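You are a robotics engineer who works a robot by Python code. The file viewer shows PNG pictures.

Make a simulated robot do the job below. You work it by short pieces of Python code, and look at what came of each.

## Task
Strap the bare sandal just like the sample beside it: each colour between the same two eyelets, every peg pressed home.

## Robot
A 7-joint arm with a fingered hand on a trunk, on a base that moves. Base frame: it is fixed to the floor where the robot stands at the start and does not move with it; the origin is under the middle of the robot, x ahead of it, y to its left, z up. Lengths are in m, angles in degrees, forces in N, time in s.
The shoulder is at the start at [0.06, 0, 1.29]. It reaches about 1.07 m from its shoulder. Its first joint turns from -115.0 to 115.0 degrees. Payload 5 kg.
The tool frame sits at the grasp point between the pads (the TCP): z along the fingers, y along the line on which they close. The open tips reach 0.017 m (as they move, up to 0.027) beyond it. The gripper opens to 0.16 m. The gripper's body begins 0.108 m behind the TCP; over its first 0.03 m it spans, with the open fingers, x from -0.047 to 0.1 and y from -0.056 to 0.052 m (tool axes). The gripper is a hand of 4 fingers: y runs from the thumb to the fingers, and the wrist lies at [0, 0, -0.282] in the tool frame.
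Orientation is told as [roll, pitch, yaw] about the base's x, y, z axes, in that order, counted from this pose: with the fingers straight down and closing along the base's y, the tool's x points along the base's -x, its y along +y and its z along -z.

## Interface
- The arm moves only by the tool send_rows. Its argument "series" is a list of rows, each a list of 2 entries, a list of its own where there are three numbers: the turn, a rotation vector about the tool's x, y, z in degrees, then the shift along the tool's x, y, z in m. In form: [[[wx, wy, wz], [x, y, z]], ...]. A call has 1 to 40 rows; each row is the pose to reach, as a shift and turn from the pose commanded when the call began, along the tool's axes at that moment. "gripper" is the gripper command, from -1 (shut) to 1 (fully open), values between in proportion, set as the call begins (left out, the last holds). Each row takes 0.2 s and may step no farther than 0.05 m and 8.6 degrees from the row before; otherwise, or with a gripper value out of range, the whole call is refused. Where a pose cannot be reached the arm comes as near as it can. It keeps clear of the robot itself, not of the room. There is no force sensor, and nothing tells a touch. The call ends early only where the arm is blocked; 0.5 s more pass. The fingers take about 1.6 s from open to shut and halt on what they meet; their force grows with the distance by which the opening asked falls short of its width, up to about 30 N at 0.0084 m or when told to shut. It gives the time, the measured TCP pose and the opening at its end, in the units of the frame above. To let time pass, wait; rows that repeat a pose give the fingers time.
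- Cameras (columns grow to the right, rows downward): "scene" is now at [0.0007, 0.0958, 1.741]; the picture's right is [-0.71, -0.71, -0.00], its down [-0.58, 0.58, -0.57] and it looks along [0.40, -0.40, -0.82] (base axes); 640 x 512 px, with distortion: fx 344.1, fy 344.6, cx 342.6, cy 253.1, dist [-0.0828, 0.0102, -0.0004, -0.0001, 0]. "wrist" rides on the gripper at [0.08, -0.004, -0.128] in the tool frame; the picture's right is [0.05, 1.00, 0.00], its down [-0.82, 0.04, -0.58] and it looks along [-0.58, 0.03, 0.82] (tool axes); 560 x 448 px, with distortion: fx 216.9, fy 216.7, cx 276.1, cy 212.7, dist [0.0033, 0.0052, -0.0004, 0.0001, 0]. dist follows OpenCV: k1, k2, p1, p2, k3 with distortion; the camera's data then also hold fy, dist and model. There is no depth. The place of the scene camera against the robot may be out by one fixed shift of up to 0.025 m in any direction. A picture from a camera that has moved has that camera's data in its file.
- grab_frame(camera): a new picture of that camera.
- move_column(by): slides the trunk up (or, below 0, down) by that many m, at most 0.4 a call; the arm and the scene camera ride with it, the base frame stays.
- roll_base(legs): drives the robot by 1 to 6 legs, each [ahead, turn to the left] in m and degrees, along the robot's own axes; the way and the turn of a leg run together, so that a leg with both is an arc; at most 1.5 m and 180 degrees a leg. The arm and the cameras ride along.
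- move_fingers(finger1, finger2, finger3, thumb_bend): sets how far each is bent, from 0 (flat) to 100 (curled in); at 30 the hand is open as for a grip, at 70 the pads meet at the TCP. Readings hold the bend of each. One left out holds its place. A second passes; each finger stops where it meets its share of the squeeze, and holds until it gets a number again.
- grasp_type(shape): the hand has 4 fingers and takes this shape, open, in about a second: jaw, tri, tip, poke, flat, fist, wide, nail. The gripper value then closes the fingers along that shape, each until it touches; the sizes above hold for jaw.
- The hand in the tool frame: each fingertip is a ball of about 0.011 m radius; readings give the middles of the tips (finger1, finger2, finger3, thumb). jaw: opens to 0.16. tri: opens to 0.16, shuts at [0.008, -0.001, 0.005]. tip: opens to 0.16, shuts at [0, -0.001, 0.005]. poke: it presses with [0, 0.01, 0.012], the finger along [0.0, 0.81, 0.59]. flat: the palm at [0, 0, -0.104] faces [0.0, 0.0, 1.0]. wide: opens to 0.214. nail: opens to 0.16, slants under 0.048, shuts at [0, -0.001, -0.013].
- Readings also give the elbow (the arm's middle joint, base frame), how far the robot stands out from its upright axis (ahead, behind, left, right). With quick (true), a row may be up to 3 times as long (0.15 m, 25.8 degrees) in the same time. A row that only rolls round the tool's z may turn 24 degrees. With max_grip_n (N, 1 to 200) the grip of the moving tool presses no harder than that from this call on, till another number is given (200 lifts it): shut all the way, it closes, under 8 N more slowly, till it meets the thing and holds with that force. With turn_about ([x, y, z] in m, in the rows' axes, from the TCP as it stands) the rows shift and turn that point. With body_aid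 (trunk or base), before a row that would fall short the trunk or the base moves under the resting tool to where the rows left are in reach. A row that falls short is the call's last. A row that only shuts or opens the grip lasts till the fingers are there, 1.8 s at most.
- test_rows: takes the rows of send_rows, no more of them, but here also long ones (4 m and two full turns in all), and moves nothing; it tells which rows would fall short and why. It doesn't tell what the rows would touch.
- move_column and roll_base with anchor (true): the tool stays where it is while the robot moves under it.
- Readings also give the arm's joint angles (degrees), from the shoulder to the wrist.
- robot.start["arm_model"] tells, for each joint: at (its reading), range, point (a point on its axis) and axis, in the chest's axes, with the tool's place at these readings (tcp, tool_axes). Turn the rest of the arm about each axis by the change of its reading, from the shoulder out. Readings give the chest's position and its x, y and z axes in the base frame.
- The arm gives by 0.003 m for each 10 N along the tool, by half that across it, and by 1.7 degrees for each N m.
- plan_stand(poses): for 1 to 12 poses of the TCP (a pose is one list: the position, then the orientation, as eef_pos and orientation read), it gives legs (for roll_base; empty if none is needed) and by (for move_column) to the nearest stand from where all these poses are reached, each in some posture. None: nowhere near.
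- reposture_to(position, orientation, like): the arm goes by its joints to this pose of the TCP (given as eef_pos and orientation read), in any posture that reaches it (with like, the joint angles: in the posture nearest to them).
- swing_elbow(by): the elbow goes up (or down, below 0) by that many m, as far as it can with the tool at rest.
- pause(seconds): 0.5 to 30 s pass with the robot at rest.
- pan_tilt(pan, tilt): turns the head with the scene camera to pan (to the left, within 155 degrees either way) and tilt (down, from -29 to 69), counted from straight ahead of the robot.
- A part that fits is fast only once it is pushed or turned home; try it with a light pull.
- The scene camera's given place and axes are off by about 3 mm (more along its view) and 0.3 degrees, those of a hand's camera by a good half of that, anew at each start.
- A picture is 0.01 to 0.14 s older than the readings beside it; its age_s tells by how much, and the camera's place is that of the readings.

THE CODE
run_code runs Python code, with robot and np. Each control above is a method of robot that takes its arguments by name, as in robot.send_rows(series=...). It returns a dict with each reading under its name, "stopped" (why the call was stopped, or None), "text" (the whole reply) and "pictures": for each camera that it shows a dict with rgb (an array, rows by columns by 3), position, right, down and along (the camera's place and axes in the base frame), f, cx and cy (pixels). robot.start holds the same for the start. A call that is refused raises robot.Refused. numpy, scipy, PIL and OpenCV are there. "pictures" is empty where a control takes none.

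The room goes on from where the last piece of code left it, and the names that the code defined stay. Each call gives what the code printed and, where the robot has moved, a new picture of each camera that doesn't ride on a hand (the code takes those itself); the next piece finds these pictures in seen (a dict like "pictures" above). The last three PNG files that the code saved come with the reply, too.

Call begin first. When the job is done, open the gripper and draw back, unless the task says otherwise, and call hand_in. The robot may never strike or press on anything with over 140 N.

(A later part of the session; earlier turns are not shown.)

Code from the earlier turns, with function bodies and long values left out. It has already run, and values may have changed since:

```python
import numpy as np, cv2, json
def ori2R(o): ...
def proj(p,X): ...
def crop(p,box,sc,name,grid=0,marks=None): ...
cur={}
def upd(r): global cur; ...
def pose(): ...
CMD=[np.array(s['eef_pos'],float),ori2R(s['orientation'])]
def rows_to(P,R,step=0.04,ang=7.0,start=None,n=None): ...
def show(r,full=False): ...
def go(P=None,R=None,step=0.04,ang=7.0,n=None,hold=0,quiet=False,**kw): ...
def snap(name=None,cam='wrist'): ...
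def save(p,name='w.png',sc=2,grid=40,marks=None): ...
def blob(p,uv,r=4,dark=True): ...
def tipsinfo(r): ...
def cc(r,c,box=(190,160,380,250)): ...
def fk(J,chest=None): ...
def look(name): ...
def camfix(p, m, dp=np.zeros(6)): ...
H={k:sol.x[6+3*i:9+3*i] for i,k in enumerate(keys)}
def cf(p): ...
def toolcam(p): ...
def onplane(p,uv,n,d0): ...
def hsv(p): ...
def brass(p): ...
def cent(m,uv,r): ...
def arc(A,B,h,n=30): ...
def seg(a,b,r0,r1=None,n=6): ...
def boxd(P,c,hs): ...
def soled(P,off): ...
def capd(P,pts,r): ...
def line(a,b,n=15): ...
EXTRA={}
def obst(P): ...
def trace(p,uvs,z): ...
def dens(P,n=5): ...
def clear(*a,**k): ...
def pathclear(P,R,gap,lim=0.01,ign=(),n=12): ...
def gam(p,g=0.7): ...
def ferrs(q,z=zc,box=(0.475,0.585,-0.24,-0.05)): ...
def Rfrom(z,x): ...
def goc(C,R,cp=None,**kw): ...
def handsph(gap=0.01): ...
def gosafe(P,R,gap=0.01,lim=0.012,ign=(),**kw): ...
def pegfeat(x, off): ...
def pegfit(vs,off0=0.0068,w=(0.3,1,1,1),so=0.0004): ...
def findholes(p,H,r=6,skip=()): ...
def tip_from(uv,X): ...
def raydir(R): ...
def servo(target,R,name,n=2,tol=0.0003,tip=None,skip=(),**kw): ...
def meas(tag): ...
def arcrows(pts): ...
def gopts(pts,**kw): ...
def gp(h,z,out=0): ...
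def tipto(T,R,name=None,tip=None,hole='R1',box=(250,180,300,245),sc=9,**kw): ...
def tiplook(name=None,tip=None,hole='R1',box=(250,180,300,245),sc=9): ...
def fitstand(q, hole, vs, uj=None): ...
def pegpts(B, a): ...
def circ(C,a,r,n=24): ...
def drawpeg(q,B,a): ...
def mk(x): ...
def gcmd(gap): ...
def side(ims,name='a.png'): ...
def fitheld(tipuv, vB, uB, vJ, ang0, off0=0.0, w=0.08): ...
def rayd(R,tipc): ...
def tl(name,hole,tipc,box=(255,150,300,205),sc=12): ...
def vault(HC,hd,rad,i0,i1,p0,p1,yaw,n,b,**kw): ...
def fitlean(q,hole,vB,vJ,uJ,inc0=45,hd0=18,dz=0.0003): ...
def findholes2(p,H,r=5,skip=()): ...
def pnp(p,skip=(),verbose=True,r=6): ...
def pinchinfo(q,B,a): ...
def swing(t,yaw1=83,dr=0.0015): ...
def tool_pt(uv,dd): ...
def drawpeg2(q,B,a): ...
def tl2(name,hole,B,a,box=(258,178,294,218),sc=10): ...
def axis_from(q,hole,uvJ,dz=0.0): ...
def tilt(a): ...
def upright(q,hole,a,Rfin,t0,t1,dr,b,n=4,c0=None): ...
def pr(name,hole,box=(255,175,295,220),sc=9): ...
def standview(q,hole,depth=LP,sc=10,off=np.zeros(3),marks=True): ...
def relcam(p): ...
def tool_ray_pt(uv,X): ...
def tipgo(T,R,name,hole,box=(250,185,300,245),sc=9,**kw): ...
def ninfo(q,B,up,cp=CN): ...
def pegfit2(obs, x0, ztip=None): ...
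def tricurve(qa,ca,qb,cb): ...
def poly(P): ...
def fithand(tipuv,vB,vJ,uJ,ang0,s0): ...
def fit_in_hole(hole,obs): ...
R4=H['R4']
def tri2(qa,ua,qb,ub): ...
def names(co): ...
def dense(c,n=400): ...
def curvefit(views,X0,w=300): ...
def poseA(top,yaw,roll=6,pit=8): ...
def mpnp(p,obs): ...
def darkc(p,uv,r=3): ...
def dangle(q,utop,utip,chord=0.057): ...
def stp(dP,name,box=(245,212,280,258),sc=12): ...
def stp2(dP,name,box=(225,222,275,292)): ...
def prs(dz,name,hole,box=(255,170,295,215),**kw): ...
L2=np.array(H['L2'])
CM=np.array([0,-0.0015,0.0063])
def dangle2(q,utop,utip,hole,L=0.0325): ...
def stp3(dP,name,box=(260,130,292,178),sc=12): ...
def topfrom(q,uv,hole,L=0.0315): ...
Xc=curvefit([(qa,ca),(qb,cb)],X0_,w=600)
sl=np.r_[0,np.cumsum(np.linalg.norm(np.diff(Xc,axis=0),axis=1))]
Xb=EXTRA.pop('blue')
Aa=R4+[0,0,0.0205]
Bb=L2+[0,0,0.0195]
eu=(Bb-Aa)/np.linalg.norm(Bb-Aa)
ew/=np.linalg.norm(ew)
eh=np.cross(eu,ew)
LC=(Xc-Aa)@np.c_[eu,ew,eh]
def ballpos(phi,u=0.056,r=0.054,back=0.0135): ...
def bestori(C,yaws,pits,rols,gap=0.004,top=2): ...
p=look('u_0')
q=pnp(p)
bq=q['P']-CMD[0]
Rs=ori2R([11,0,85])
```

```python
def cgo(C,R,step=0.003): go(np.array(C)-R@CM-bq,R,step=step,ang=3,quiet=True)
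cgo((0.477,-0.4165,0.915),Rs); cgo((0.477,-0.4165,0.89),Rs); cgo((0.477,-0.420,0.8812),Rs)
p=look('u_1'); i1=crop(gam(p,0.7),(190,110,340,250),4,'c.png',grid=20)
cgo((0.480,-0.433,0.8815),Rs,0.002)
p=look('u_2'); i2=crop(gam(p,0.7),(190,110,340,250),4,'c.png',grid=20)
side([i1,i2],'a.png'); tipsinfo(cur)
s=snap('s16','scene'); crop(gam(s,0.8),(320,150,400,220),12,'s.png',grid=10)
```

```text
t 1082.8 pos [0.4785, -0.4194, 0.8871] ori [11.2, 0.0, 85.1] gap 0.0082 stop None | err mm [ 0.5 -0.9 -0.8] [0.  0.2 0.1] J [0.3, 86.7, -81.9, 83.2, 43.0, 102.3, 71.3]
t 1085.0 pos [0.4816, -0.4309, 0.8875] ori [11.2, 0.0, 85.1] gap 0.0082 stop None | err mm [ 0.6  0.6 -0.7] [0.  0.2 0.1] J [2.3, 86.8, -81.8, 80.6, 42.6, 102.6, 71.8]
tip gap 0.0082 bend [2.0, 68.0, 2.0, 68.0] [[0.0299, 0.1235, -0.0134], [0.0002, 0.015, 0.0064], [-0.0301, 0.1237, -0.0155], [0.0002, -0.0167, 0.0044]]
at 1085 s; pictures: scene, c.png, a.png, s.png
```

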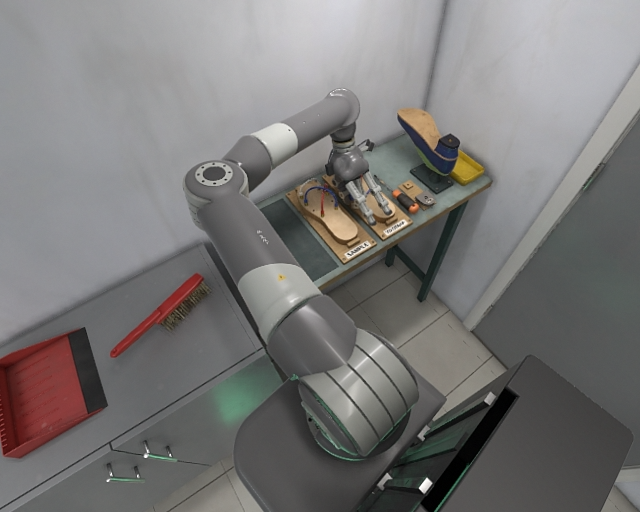

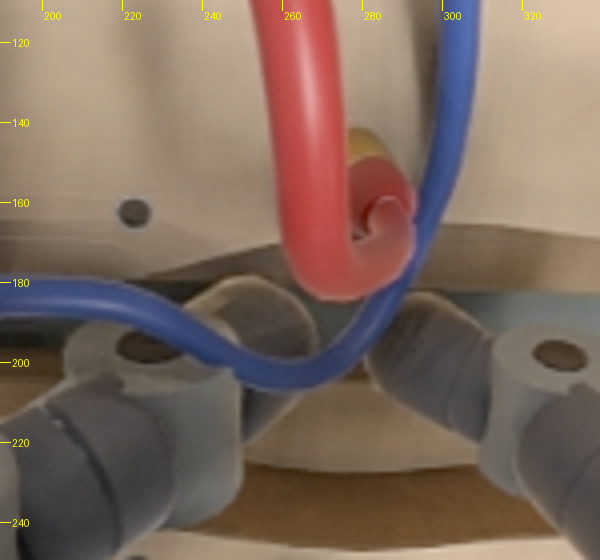

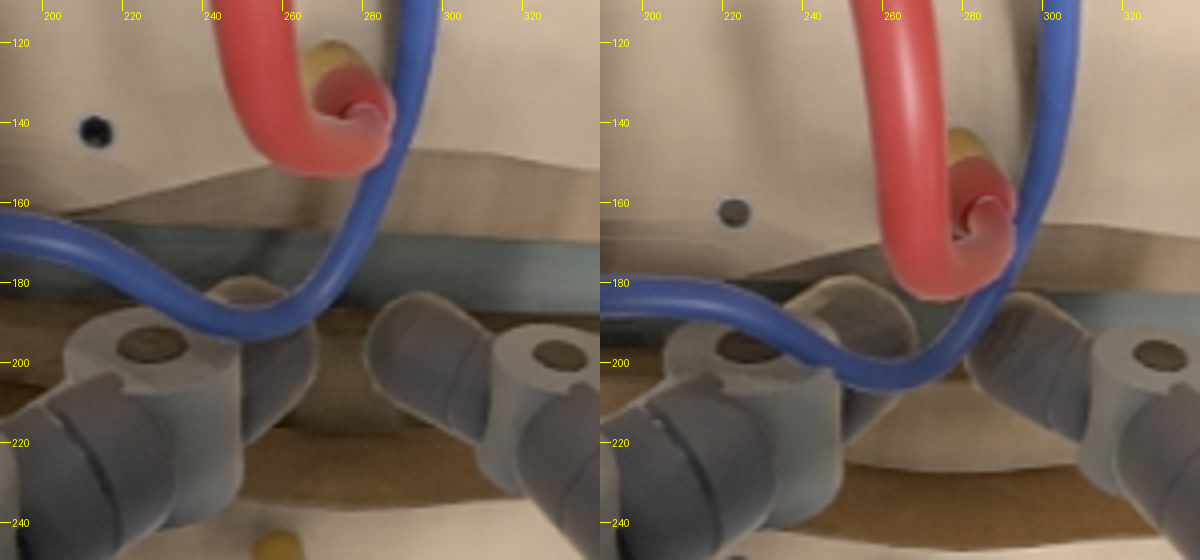

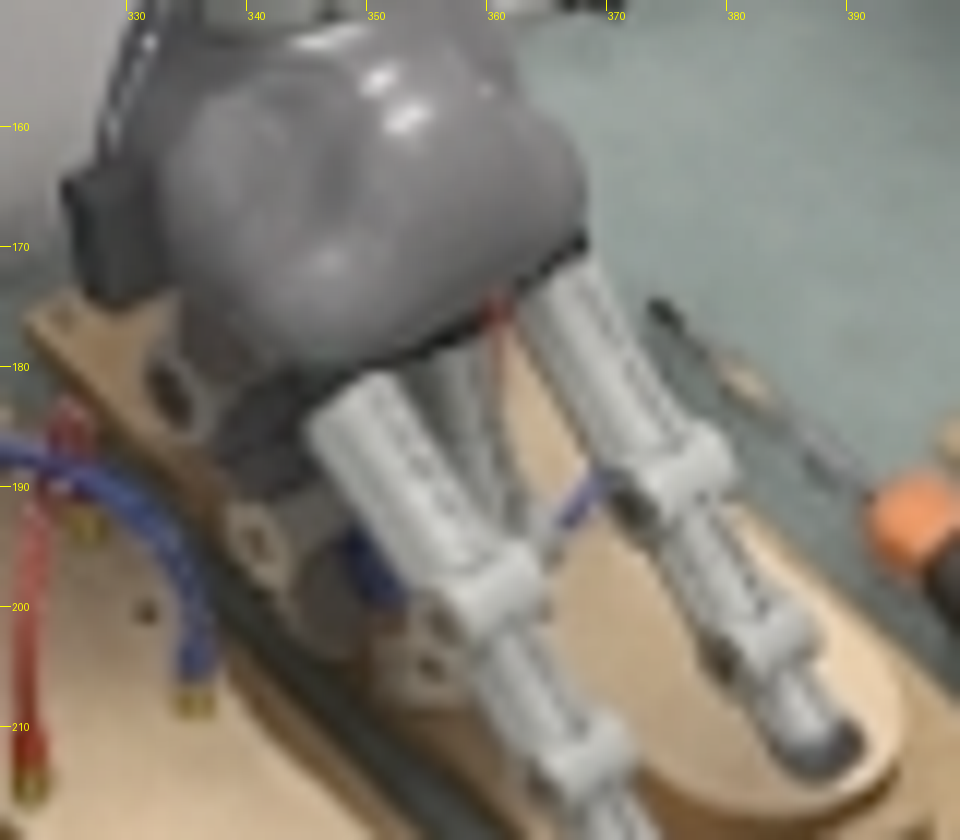

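```python
cgo((0.480,-0.4345,0.892),Rs,0.002); cgo((0.480,-0.439,0.905),Rs,0.002)
p=look('u_3'); i1=crop(gam(p,0.7),(170,90,350,260),3.2,'c.png',grid=20)
cgo((0.482,-0.443,0.924),Rs,0.003)
p=look('u_4'); i2=crop(gam(p,0.7),(170,90,350,260),3.2,'c.png',grid=20)
side([i1,i2],'a.png'); save(p,'w.png')
```

```text
t 1088.9 pos [0.4817, -0.4377, 0.9117] ori [11.2, 0.0, 85.1] gap 0.008 stop None | err mm [ 0.7 -0.2  0. ] [0.  0.2 0.1] J [3.2, 84.6, -82.4, 79.5, 39.7, 104.1, 71.3]
t 1091.2 pos [0.4834, -0.4424, 0.9292] ori [11.2, 0.0, 85.1] gap 0.0078 stop None | err mm [ 0.4 -0.9 -1.5] [0.  0.2 0.1] J [3.8, 82.9, -82.7, 78.5, 37.4, 105.4, 71.0]
at 1091 s; pictures: scene, c.png, a.png, w.png
```

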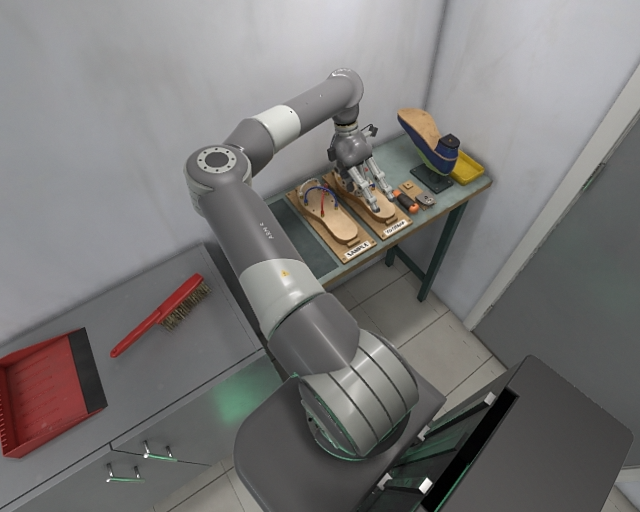

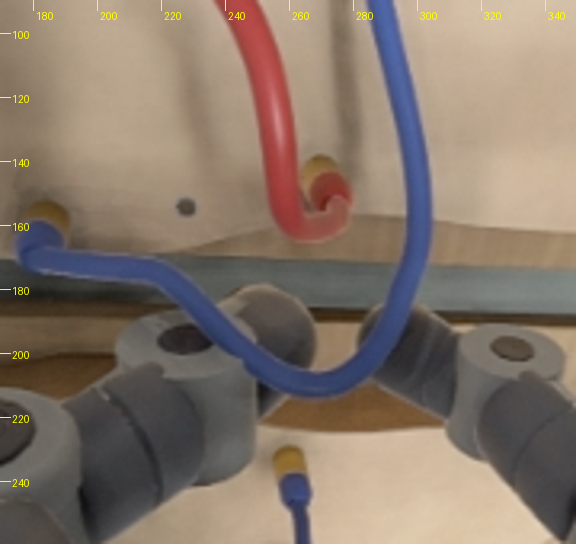

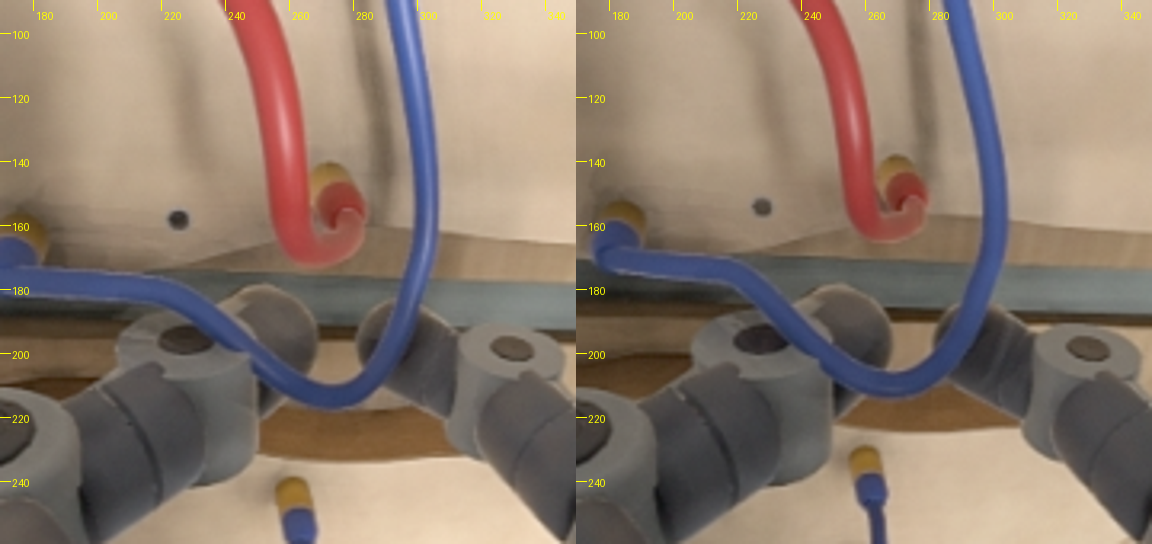

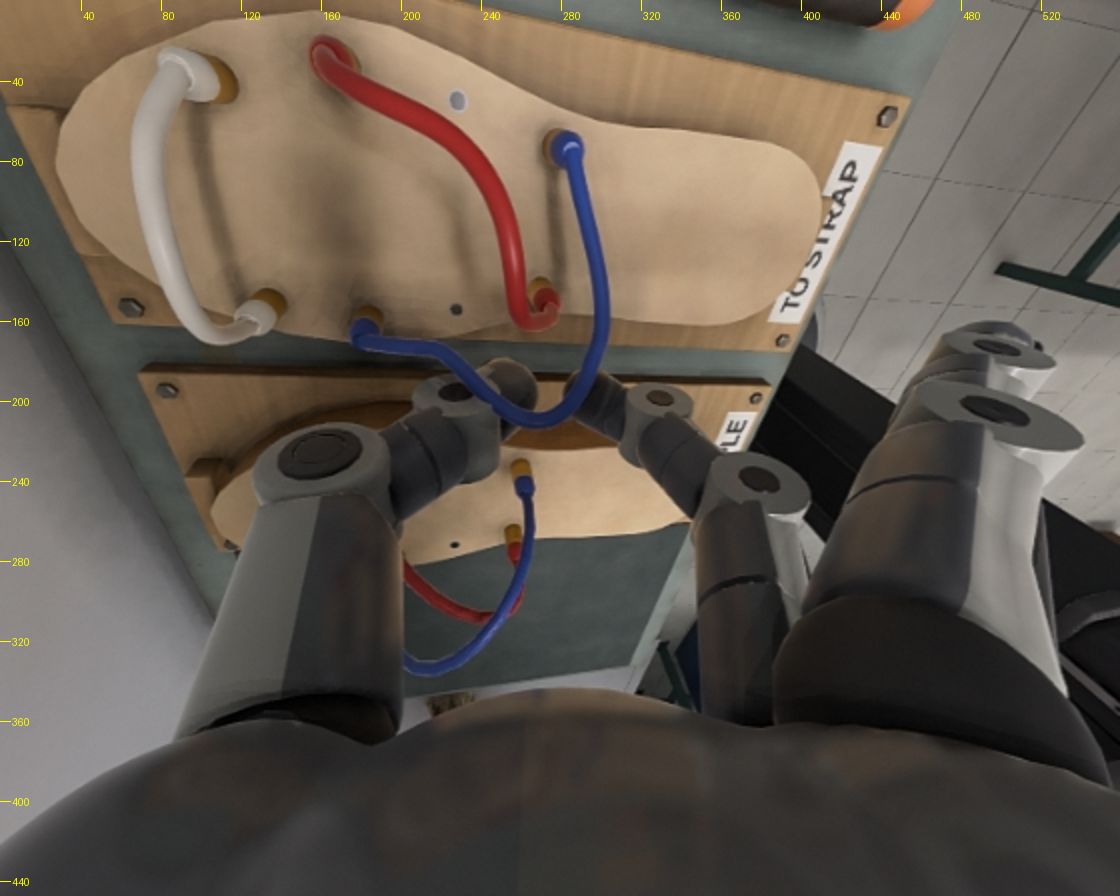

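```python
EXTRA.pop('blue',None)
W=[((0.486,-0.449,0.940),[11,0,92]),((0.493,-0.459,0.953),[11,0,102]),((0.501,-0.469,0.960),[11,0,112])]
for C,o_ in W: print(C,clear(np.array(C)-ori2R(o_)@CM,ori2R(o_),0.008)[:4])
ims=[]
for k,(C,o_) in enumerate(W):
    cgo(C,ori2R(o_),0.003); p=look('u_5%d'%k); ims.append(crop(gam(p,0.7),(170,70,350,250),2.1,'c.png',grid=20))
side(ims,'a.png'); save(p,'w.png')
s=snap('s17','scene'); crop(gam(s,0.8),(320,140,400,220),12,'s.png',grid=10)
```

```text
(0.486, -0.449, 0.94) [(16.5, 'th', 'red'), (17.8, 'f2', 'red')]
(0.493, -0.459, 0.953) [(11.6, 'f2', 'red'), (15.8, 'th', 'red')]
(0.501, -0.469, 0.96) [(4.6, 'f2', 'red'), (17.2, 'th', 'red')]
t 1093.5 pos [0.4875, -0.4474, 0.9465] ori [11.0, 0.2, 92.1] gap 0.0073 stop None | err mm [ 0.5  0.1 -0.2] [-0.2 -0.   0.1] J [3.6, 82.1, -83.4, 78.0, 37.0, 104.6, 64.9]
t 1095.5 pos [0.494, -0.4583, 0.9595] ori [11.2, 0.0, 101.7] gap 0.0073 stop None | err mm [ 0.  -0.8 -0.2] [-0.   0.2 -0.3] J [4.3, 80.1, -82.3, 76.4, 35.5, 102.2, 58.0]
t 1097.6 pos [0.5031, -0.4679, 0.9656] ori [11.2, 0.2, 112.0] gap 0.0073 stop None | err mm [ 1.1 -0.3 -1.1] [-0.3  0.1 -0. ] J [4.8, 78.3, -80.7, 75.1, 35.0, 98.9, 50.7]
at 1098 s; pictures: scene, a.png, w.png, s.png
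```

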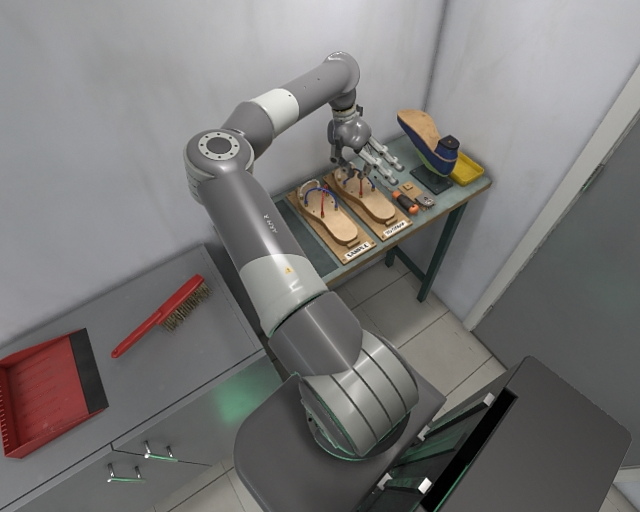

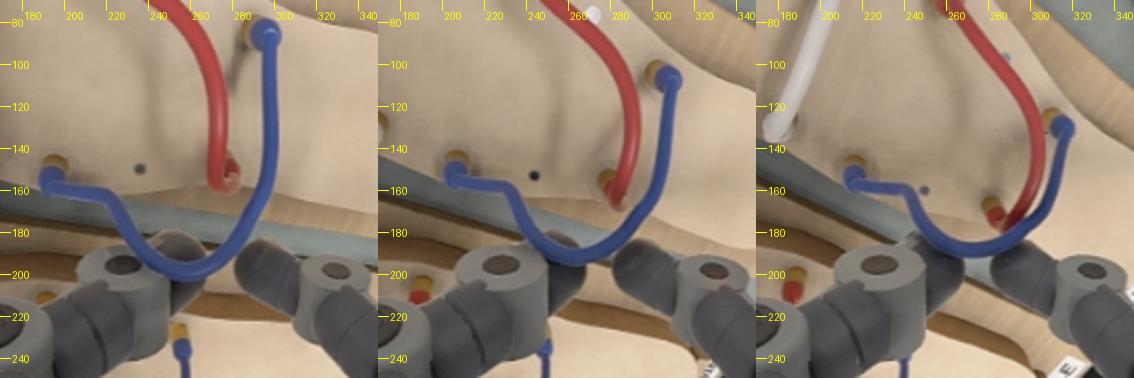

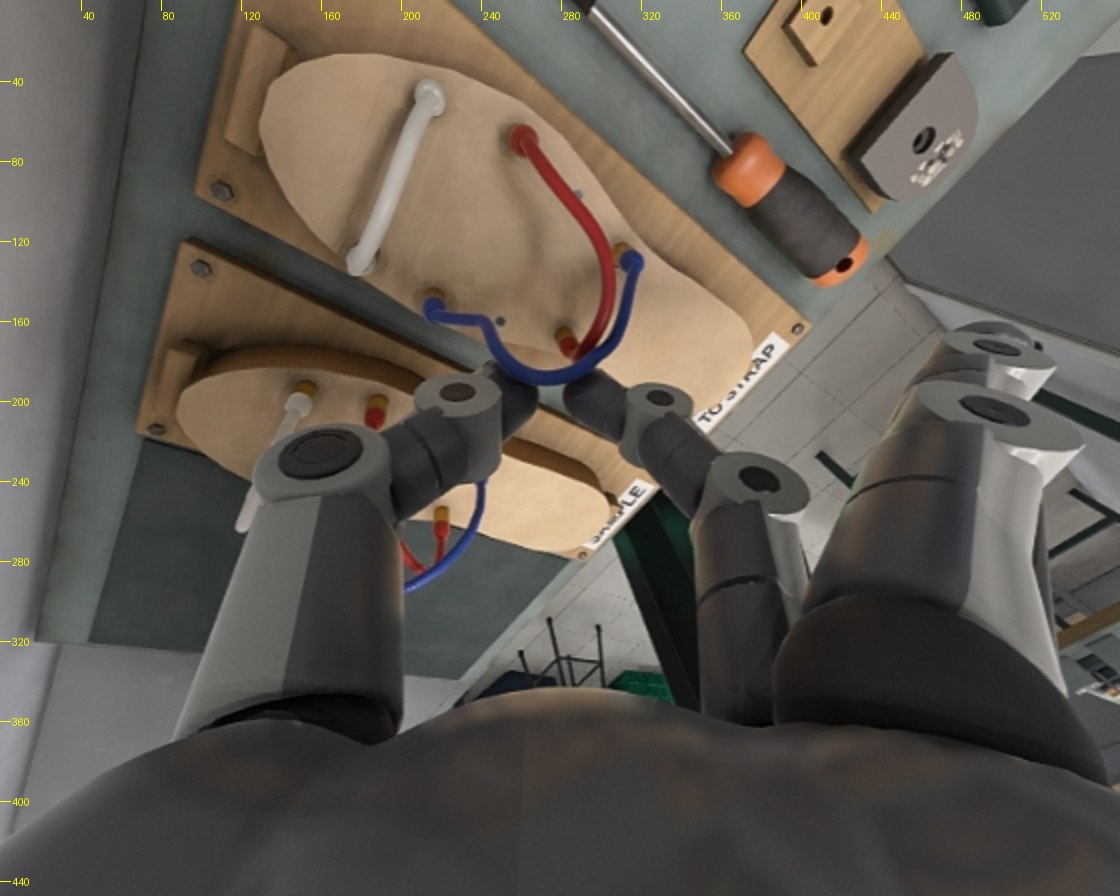

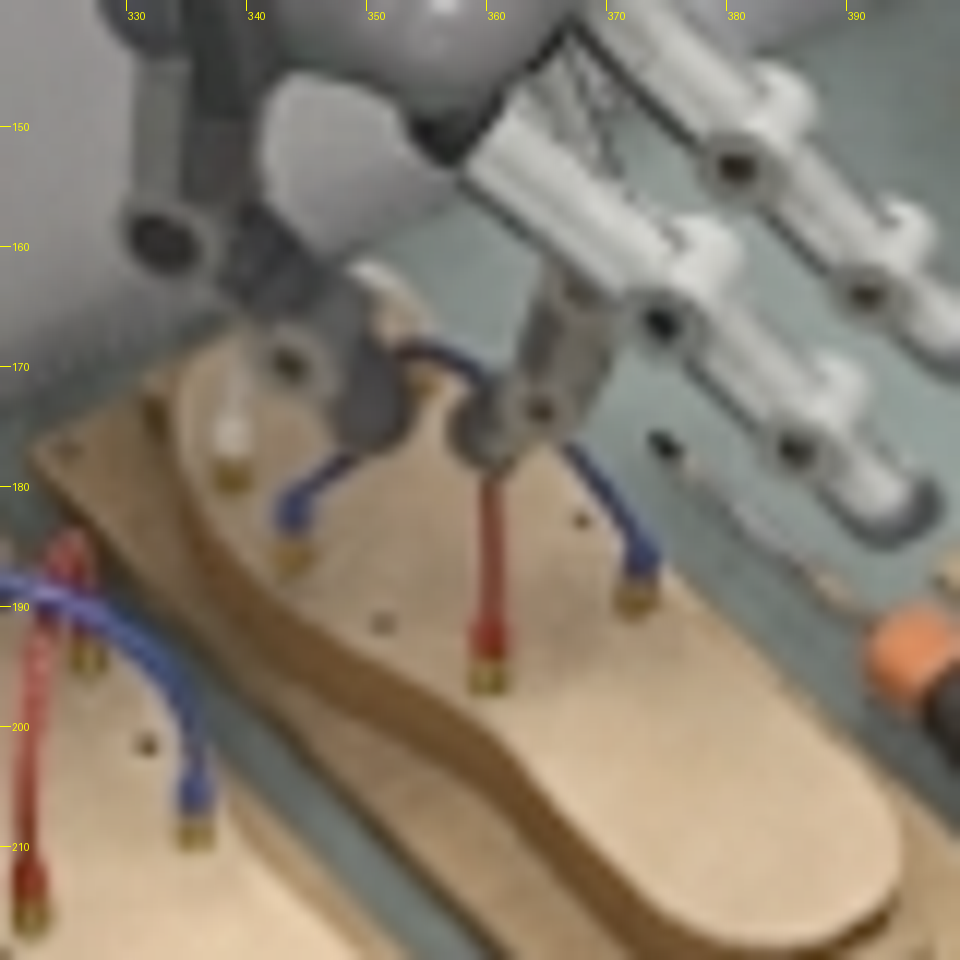

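```python
W=[((0.509,-0.476,0.9635),[12,0,118]),((0.515,-0.484,0.9645),[12,0,122])]
for C,o_ in W: print(C,clear(np.array(C)-ori2R(o_)@CM,ori2R(o_),0.008)[:4])
ims=[]
for k,(C,o_) in enumerate(W):
    cgo(C,ori2R(o_),0.002); upd(robot.pause(seconds=0.5)); p=look('u_6%d'%k); ims.append(crop(gam(p,0.7),(190,70,360,230),3.3,'c.png',grid=20))
side(ims,'a.png'); save(p,'w.png')
s=snap('s18','scene'); crop(gam(s,0.8),(320,140,400,220),12,'s.png',grid=10)
```

```text
(0.509, -0.476, 0.9635) [(2.2, 'f2', 'red')]
(0.515, -0.484, 0.9645) [(1.0, 'f2', 'red')]
t 1100.3 pos [0.5106, -0.4734, 0.9682] ori [12.1, 0.2, 117.8] gap 0.0085 stop None | err mm [ 0.5  1.2 -2. ] [-0.2 -0.  -0.2] J [5.2, 77.9, -80.0, 73.2, 34.1, 97.3, 47.4]
t 1102.8 pos [0.5167, -0.4819, 0.9714] ori [12.1, 0.0, 121.9] gap 0.0086 stop None | err mm [0.6 0.7 0.2] [-0.1  0.1 -0.1] J [6.4, 77.5, -79.2, 71.2, 33.7, 96.5, 44.7]
at 1103 s; pictures: scene, a.png, w.png, s.png
```

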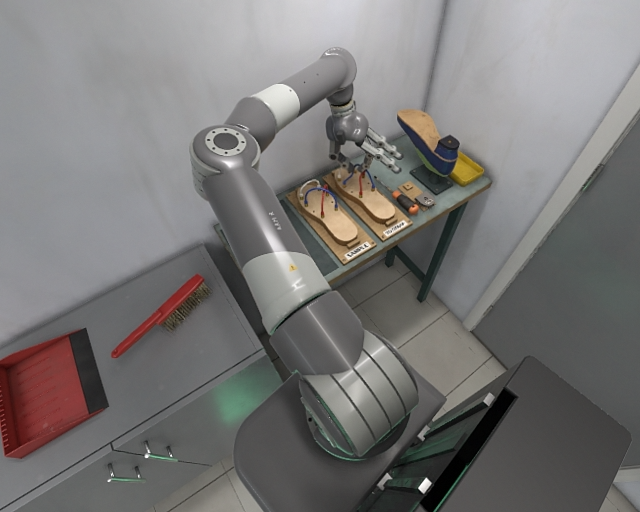

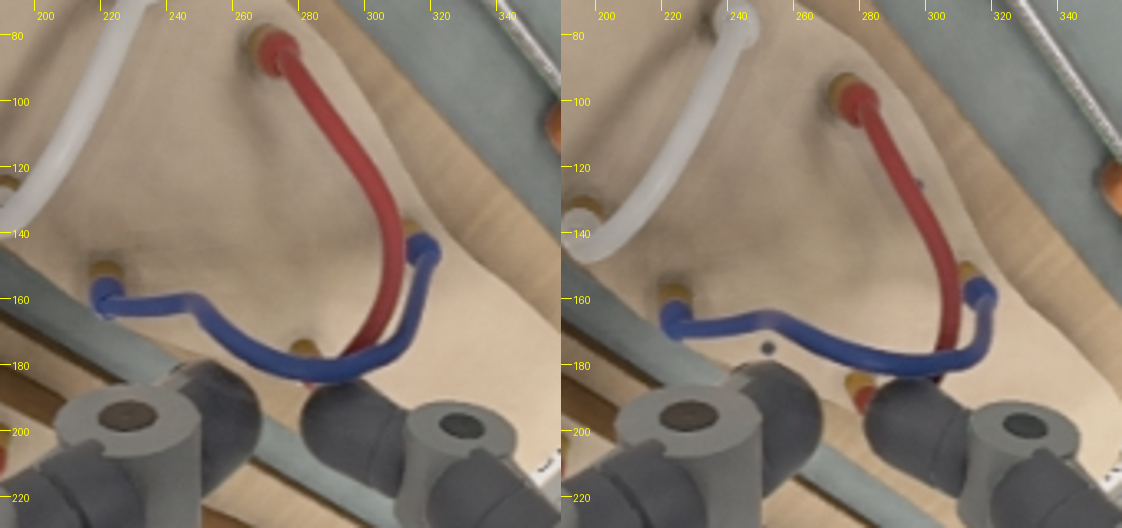

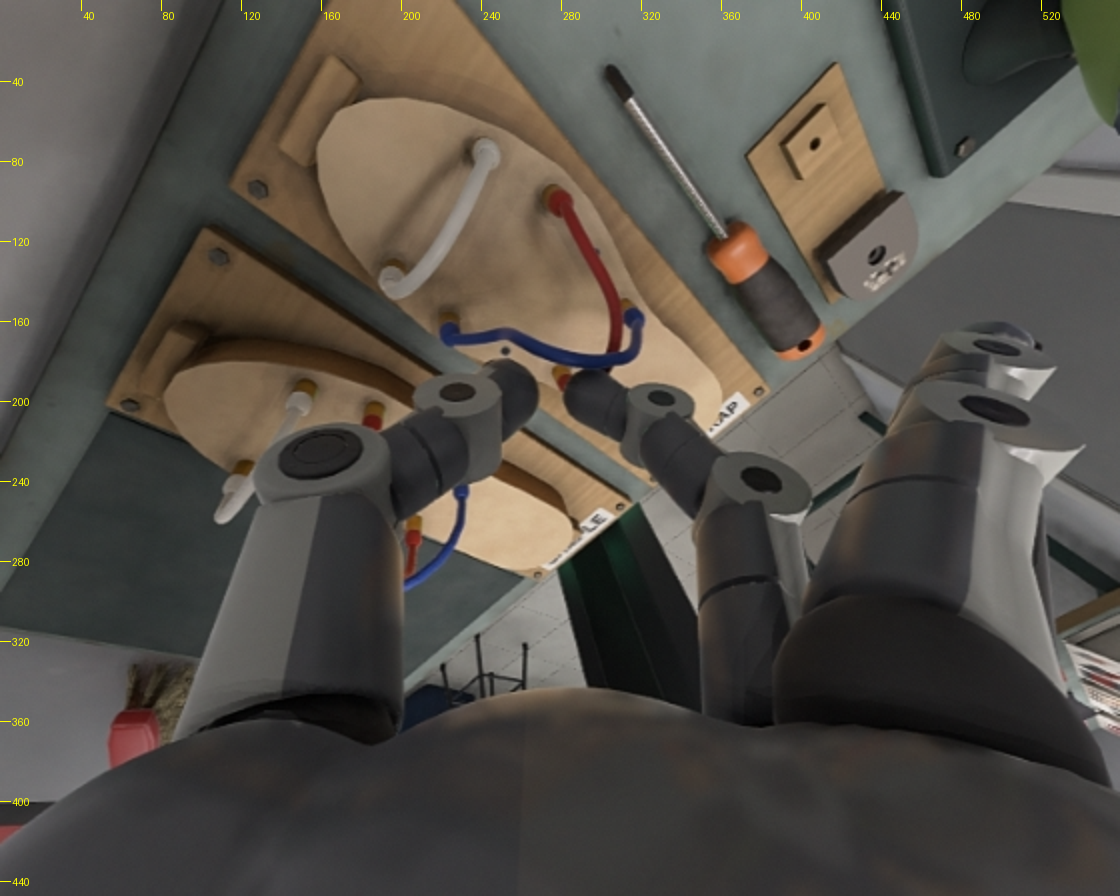

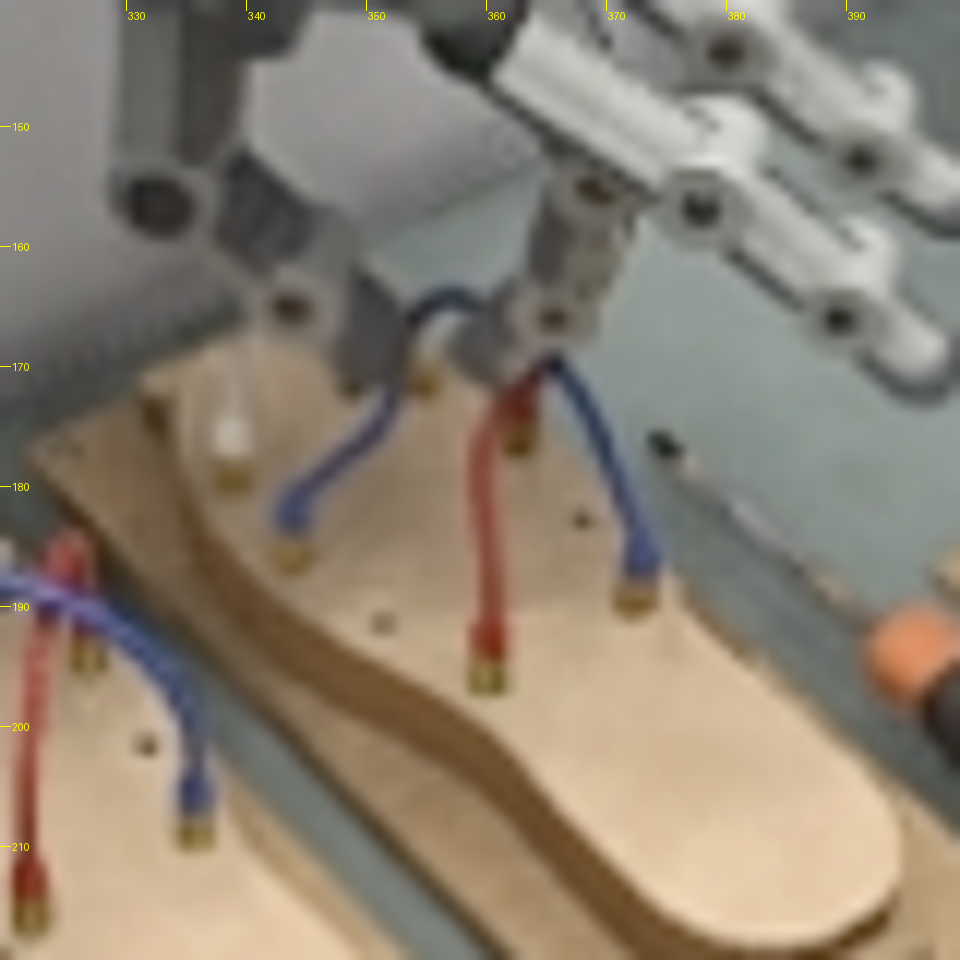

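```python
Rw=ori2R([12,0,122])
cgo((0.508,-0.474,0.966),Rw,0.002); upd(robot.pause(seconds=3.0)); p=look('u_7')
crop(gam(p,0.7),(190,60,360,230),5,'c.png',grid=20)
s=snap('s19','scene'); crop(gam(s,0.8),(320,140,400,220),12,'s.png',grid=10)
```

```text
t 1108.1 pos [0.5097, -0.4731, 0.9724] ori [12.1, 0.0, 121.9] gap 0.0086 stop None | err mm [ 0.6 -0.5 -0.3] [-0.1  0.1 -0.1] J [4.3, 77.9, -80.3, 74.6, 34.9, 96.2, 43.3]
at 1108 s; pictures: scene, c.png, s.png
```

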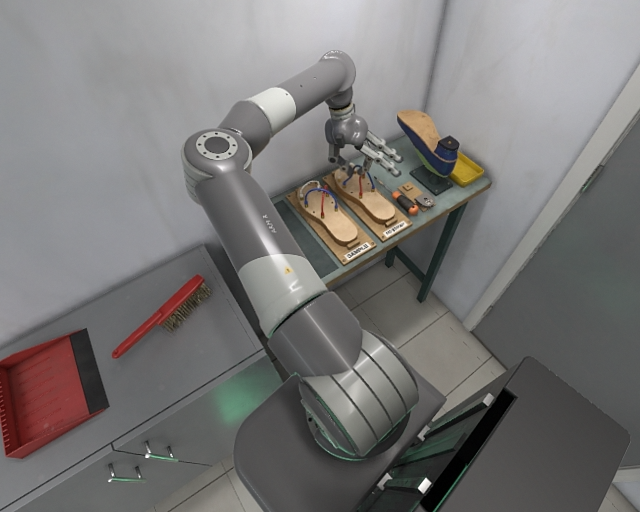

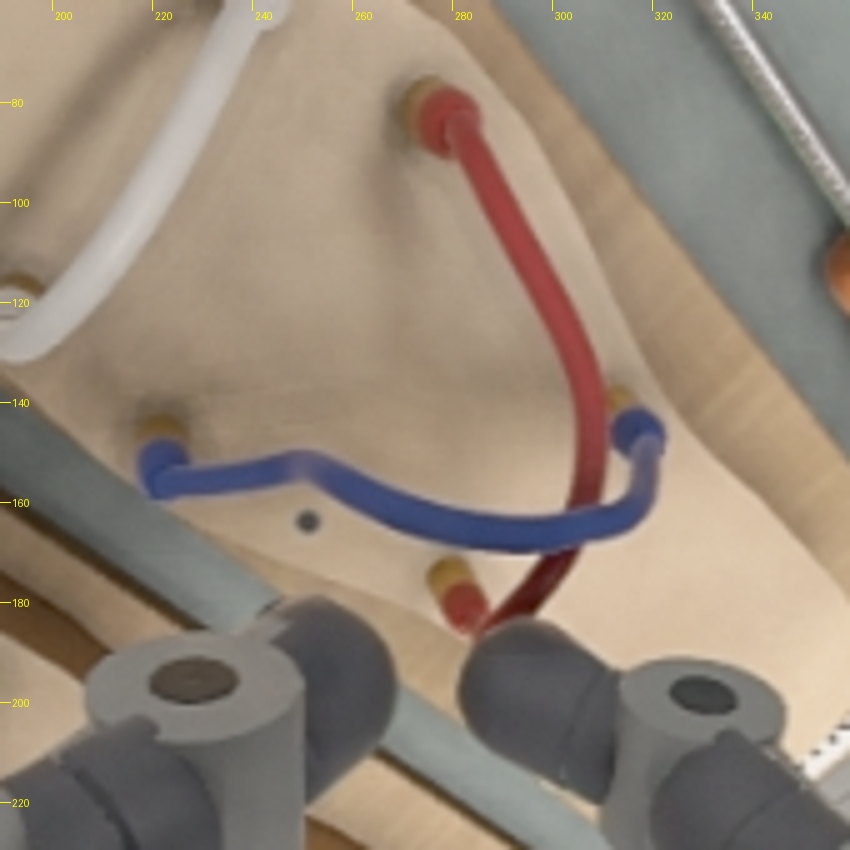

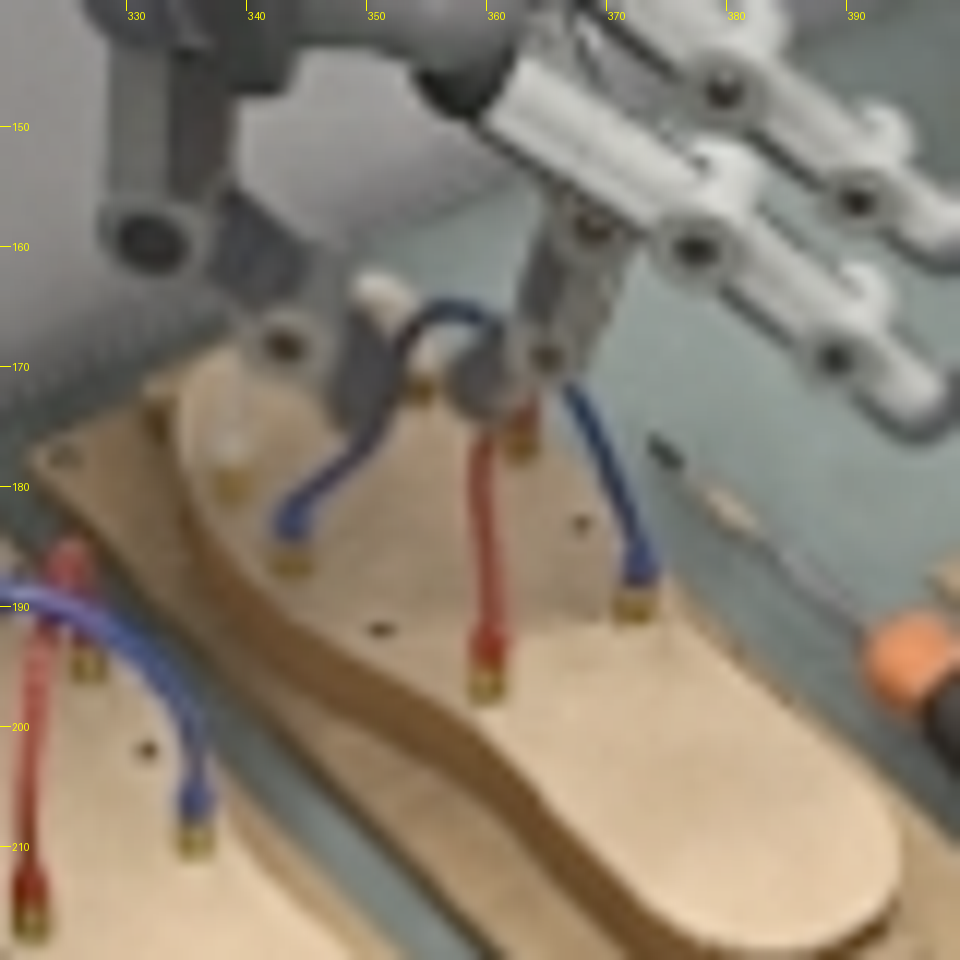

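```python
import inspect
print(CMD[0], cur.get('eef_pos'), cur.get('orientation'))
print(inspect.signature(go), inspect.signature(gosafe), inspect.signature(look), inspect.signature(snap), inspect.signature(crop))
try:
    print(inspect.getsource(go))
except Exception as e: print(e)
tipsinfo(cur)
p=robot.grab_frame(camera='wrist')
print(p.keys())
from PIL import Image
Image.fromarray(p['pictures']['wrist']['rgb']).resize((1120,896)).save('w.png')
```

```text
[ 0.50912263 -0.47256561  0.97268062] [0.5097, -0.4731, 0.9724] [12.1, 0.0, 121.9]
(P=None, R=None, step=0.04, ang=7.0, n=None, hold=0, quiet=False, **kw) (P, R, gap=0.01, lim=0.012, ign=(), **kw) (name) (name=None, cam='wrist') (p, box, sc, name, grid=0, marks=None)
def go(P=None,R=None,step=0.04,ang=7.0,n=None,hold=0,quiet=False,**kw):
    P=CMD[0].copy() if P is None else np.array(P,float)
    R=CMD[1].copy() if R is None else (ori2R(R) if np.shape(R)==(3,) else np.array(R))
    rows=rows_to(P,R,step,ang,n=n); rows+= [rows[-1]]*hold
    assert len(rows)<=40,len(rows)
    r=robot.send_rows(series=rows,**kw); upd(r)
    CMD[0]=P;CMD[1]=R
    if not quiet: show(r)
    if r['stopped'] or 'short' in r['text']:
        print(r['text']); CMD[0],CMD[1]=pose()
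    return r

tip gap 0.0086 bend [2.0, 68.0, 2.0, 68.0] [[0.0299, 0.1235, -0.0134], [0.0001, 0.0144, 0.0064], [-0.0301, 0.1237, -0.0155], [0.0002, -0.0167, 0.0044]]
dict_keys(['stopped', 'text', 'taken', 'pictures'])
at 1108 s; pictures: w.png
```

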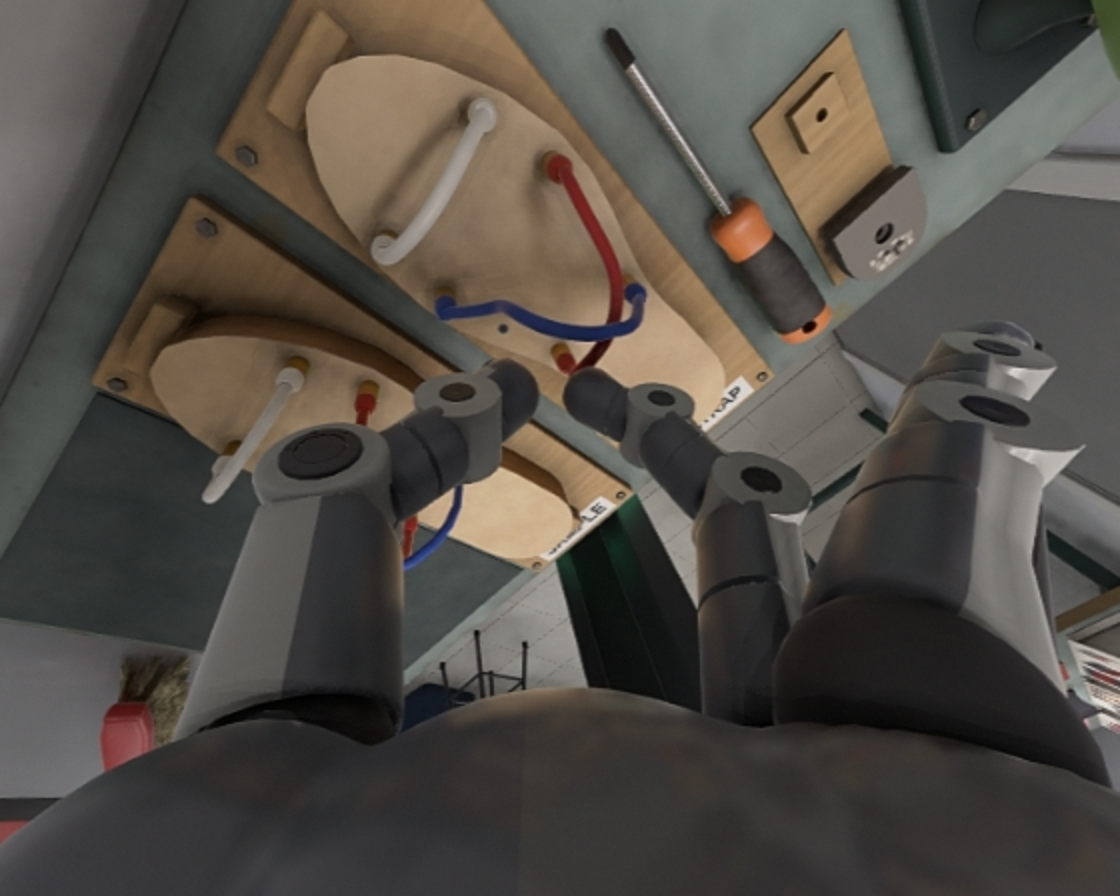

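```python
P=CMD[0].copy()
go(P+np.array([-0.001,0.003,0.008]),step=0.006)
go(P+np.array([-0.002,0.004,0.075]),step=0.015)
p=snap('fin0')
save(p,'w.png')
```

```text
t 1108.7 pos [0.5092, -0.4694, 0.9803] ori [12.1, 0.1, 121.9] gap 0.0086 stop None | err mm [ 1.1  0.2 -0.4] [-0.1  0.  -0.1] J [3.8, 77.0, -80.6, 75.2, 34.1, 96.6, 43.0]
t 1110.3 pos [0.508, -0.4679, 1.0463] ori [12.1, 0.0, 121.9] gap 0.0086 stop None | err mm [ 0.9  0.7 -1.4] [-0.1  0.1 -0.1] J [4.0, 71.4, -82.5, 73.2, 26.6, 102.4, 41.1]
at 1110 s; pictures: scene, w.png
```

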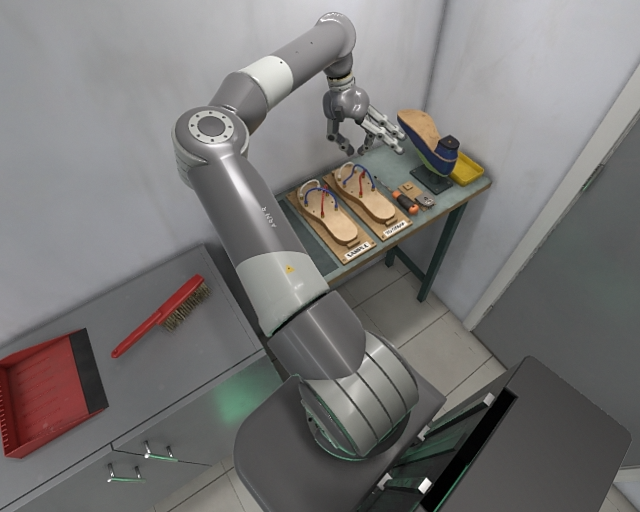

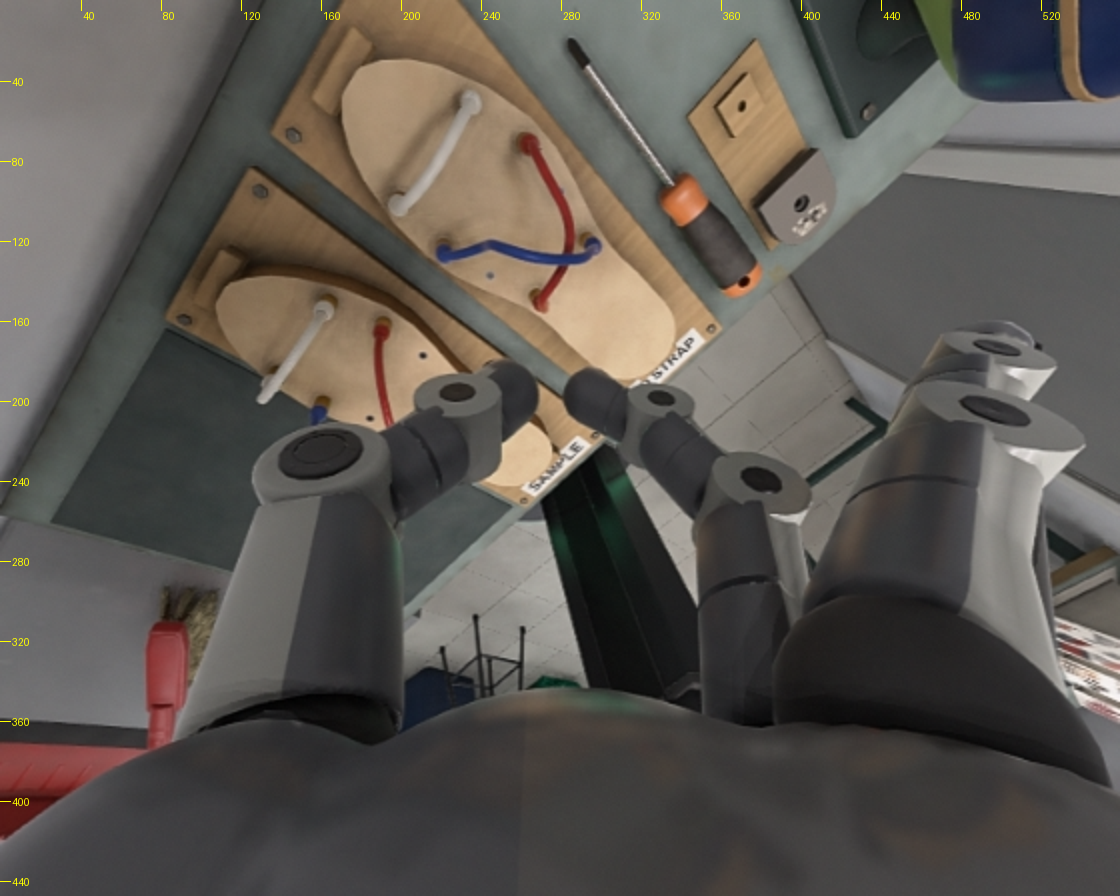

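```python
gosafe([0.45,-0.46,1.05],[0,10,150])
gosafe([0.40,-0.46,1.03],[0,30,180])
p=snap('fin1'); save(p,'w.png')
```

```text
t 1111.7 pos [0.4513, -0.4596, 1.0499] ori [0.0, 10.1, 150.3] gap 0.0086 stop None | err mm [ 1.3  0.4 -0.1] [-0.  -0.1  0.3] J [2.3, 54.6, -75.5, 98.2, 41.7, 81.4, 2.7]
t 1113.4 pos [0.3995, -0.4598, 1.03] ori [0.4, 30.2, -179.7] gap 0.0086 stop None | err mm [-0.5  0.2  0. ] [-0.3 -0.2  0.1] J [20.4, 40.5, -59.1, 111.4, 55.5, 76.0, -50.2]
at 1113 s; pictures: scene, w.png
```

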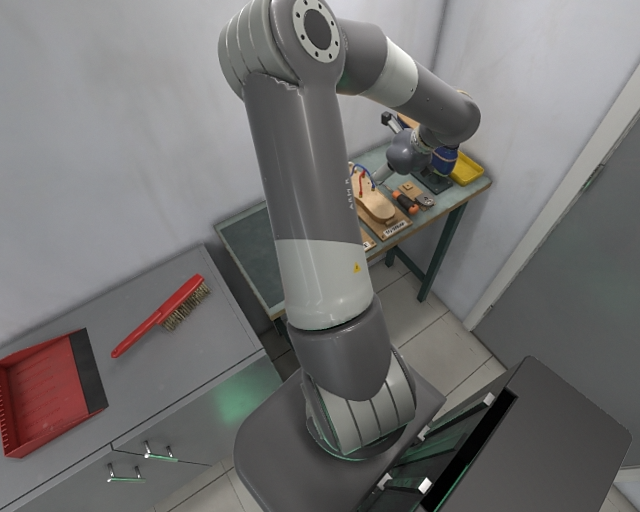

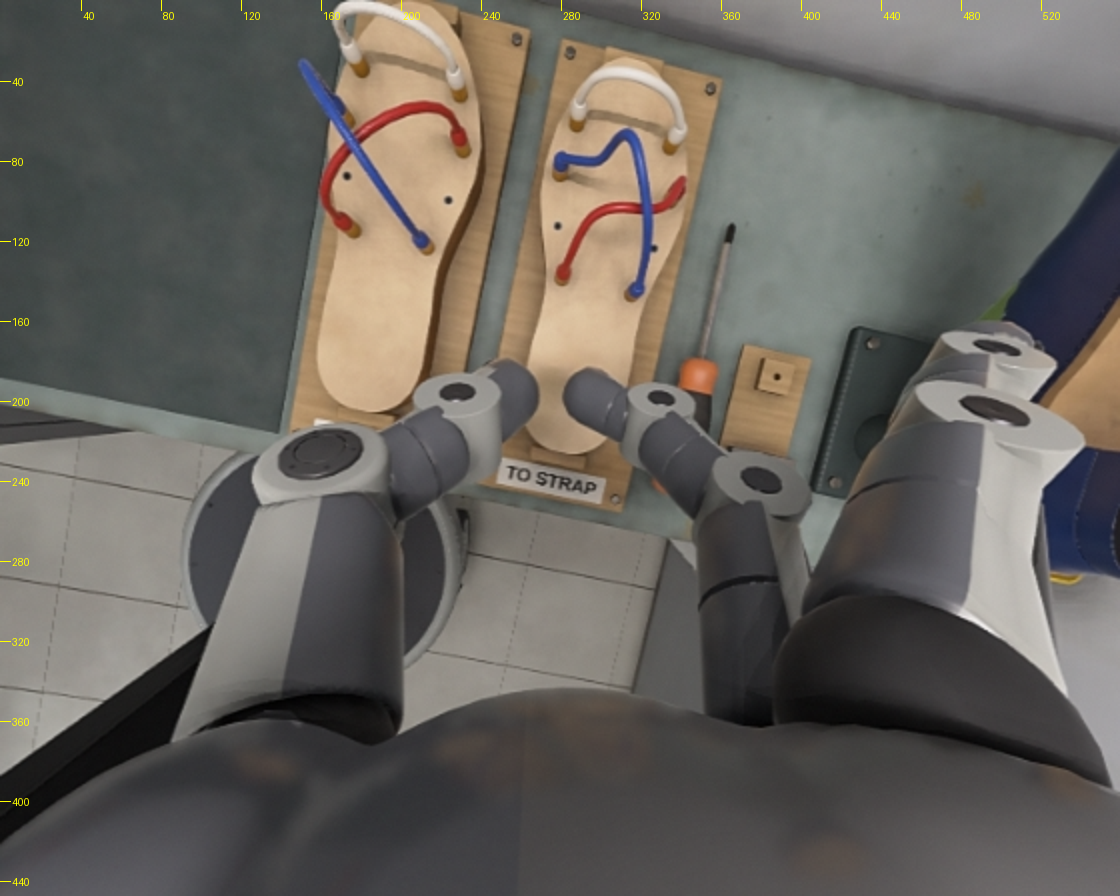

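```python
gosafe([0.40,-0.46,0.99],[0,45,180],ign=('block',))
gosafe([0.39,-0.465,0.945],[0,62,182],ign=('block',),step=0.02)
robot.pause(seconds=1)
p=snap('fin2'); save(p,'w.png')
u=proj(p,[H[k] for k in ['R1','R2','R4','L1','L2','L4']])
print(u)
x0,y0=u.min(0).astype(int);x1,y1=u.max(0).astype(int)
crop(gam(p),(max(0,x0-150),max(0,y0-70),x1+30,y1+25),4,'c.png')
```

```text
t 1114.4 pos [0.4018, -0.4601, 0.9898] ori [0.3, 45.1, -179.9] gap 0.0086 stop None | err mm [ 1.8 -0.1 -0.2] [-0.2 -0.1 -0.1] J [34.1, 43.5, -47.0, 116.2, 69.5, 82.5, -72.4]
t 1115.6 pos [0.391, -0.465, 0.9423] ori [0.3, 62.0, -177.6] gap 0.0086 stop None | err mm [ 1.   0.  -2.7] [-0.1 -0.   0.1] J [52.1, 54.2, -32.8, 113.0, 71.0, 100.5, -97.3]
[[334.91995353 110.5972023 ]
 [338.76078664 128.99209683]
 [323.01009224 167.27537679]
 [288.45216642 101.53596262]
 [280.36358657 117.2334429 ]
 [280.98278541 158.2453369 ]]
at 1117 s; pictures: scene, w.png, c.png
```

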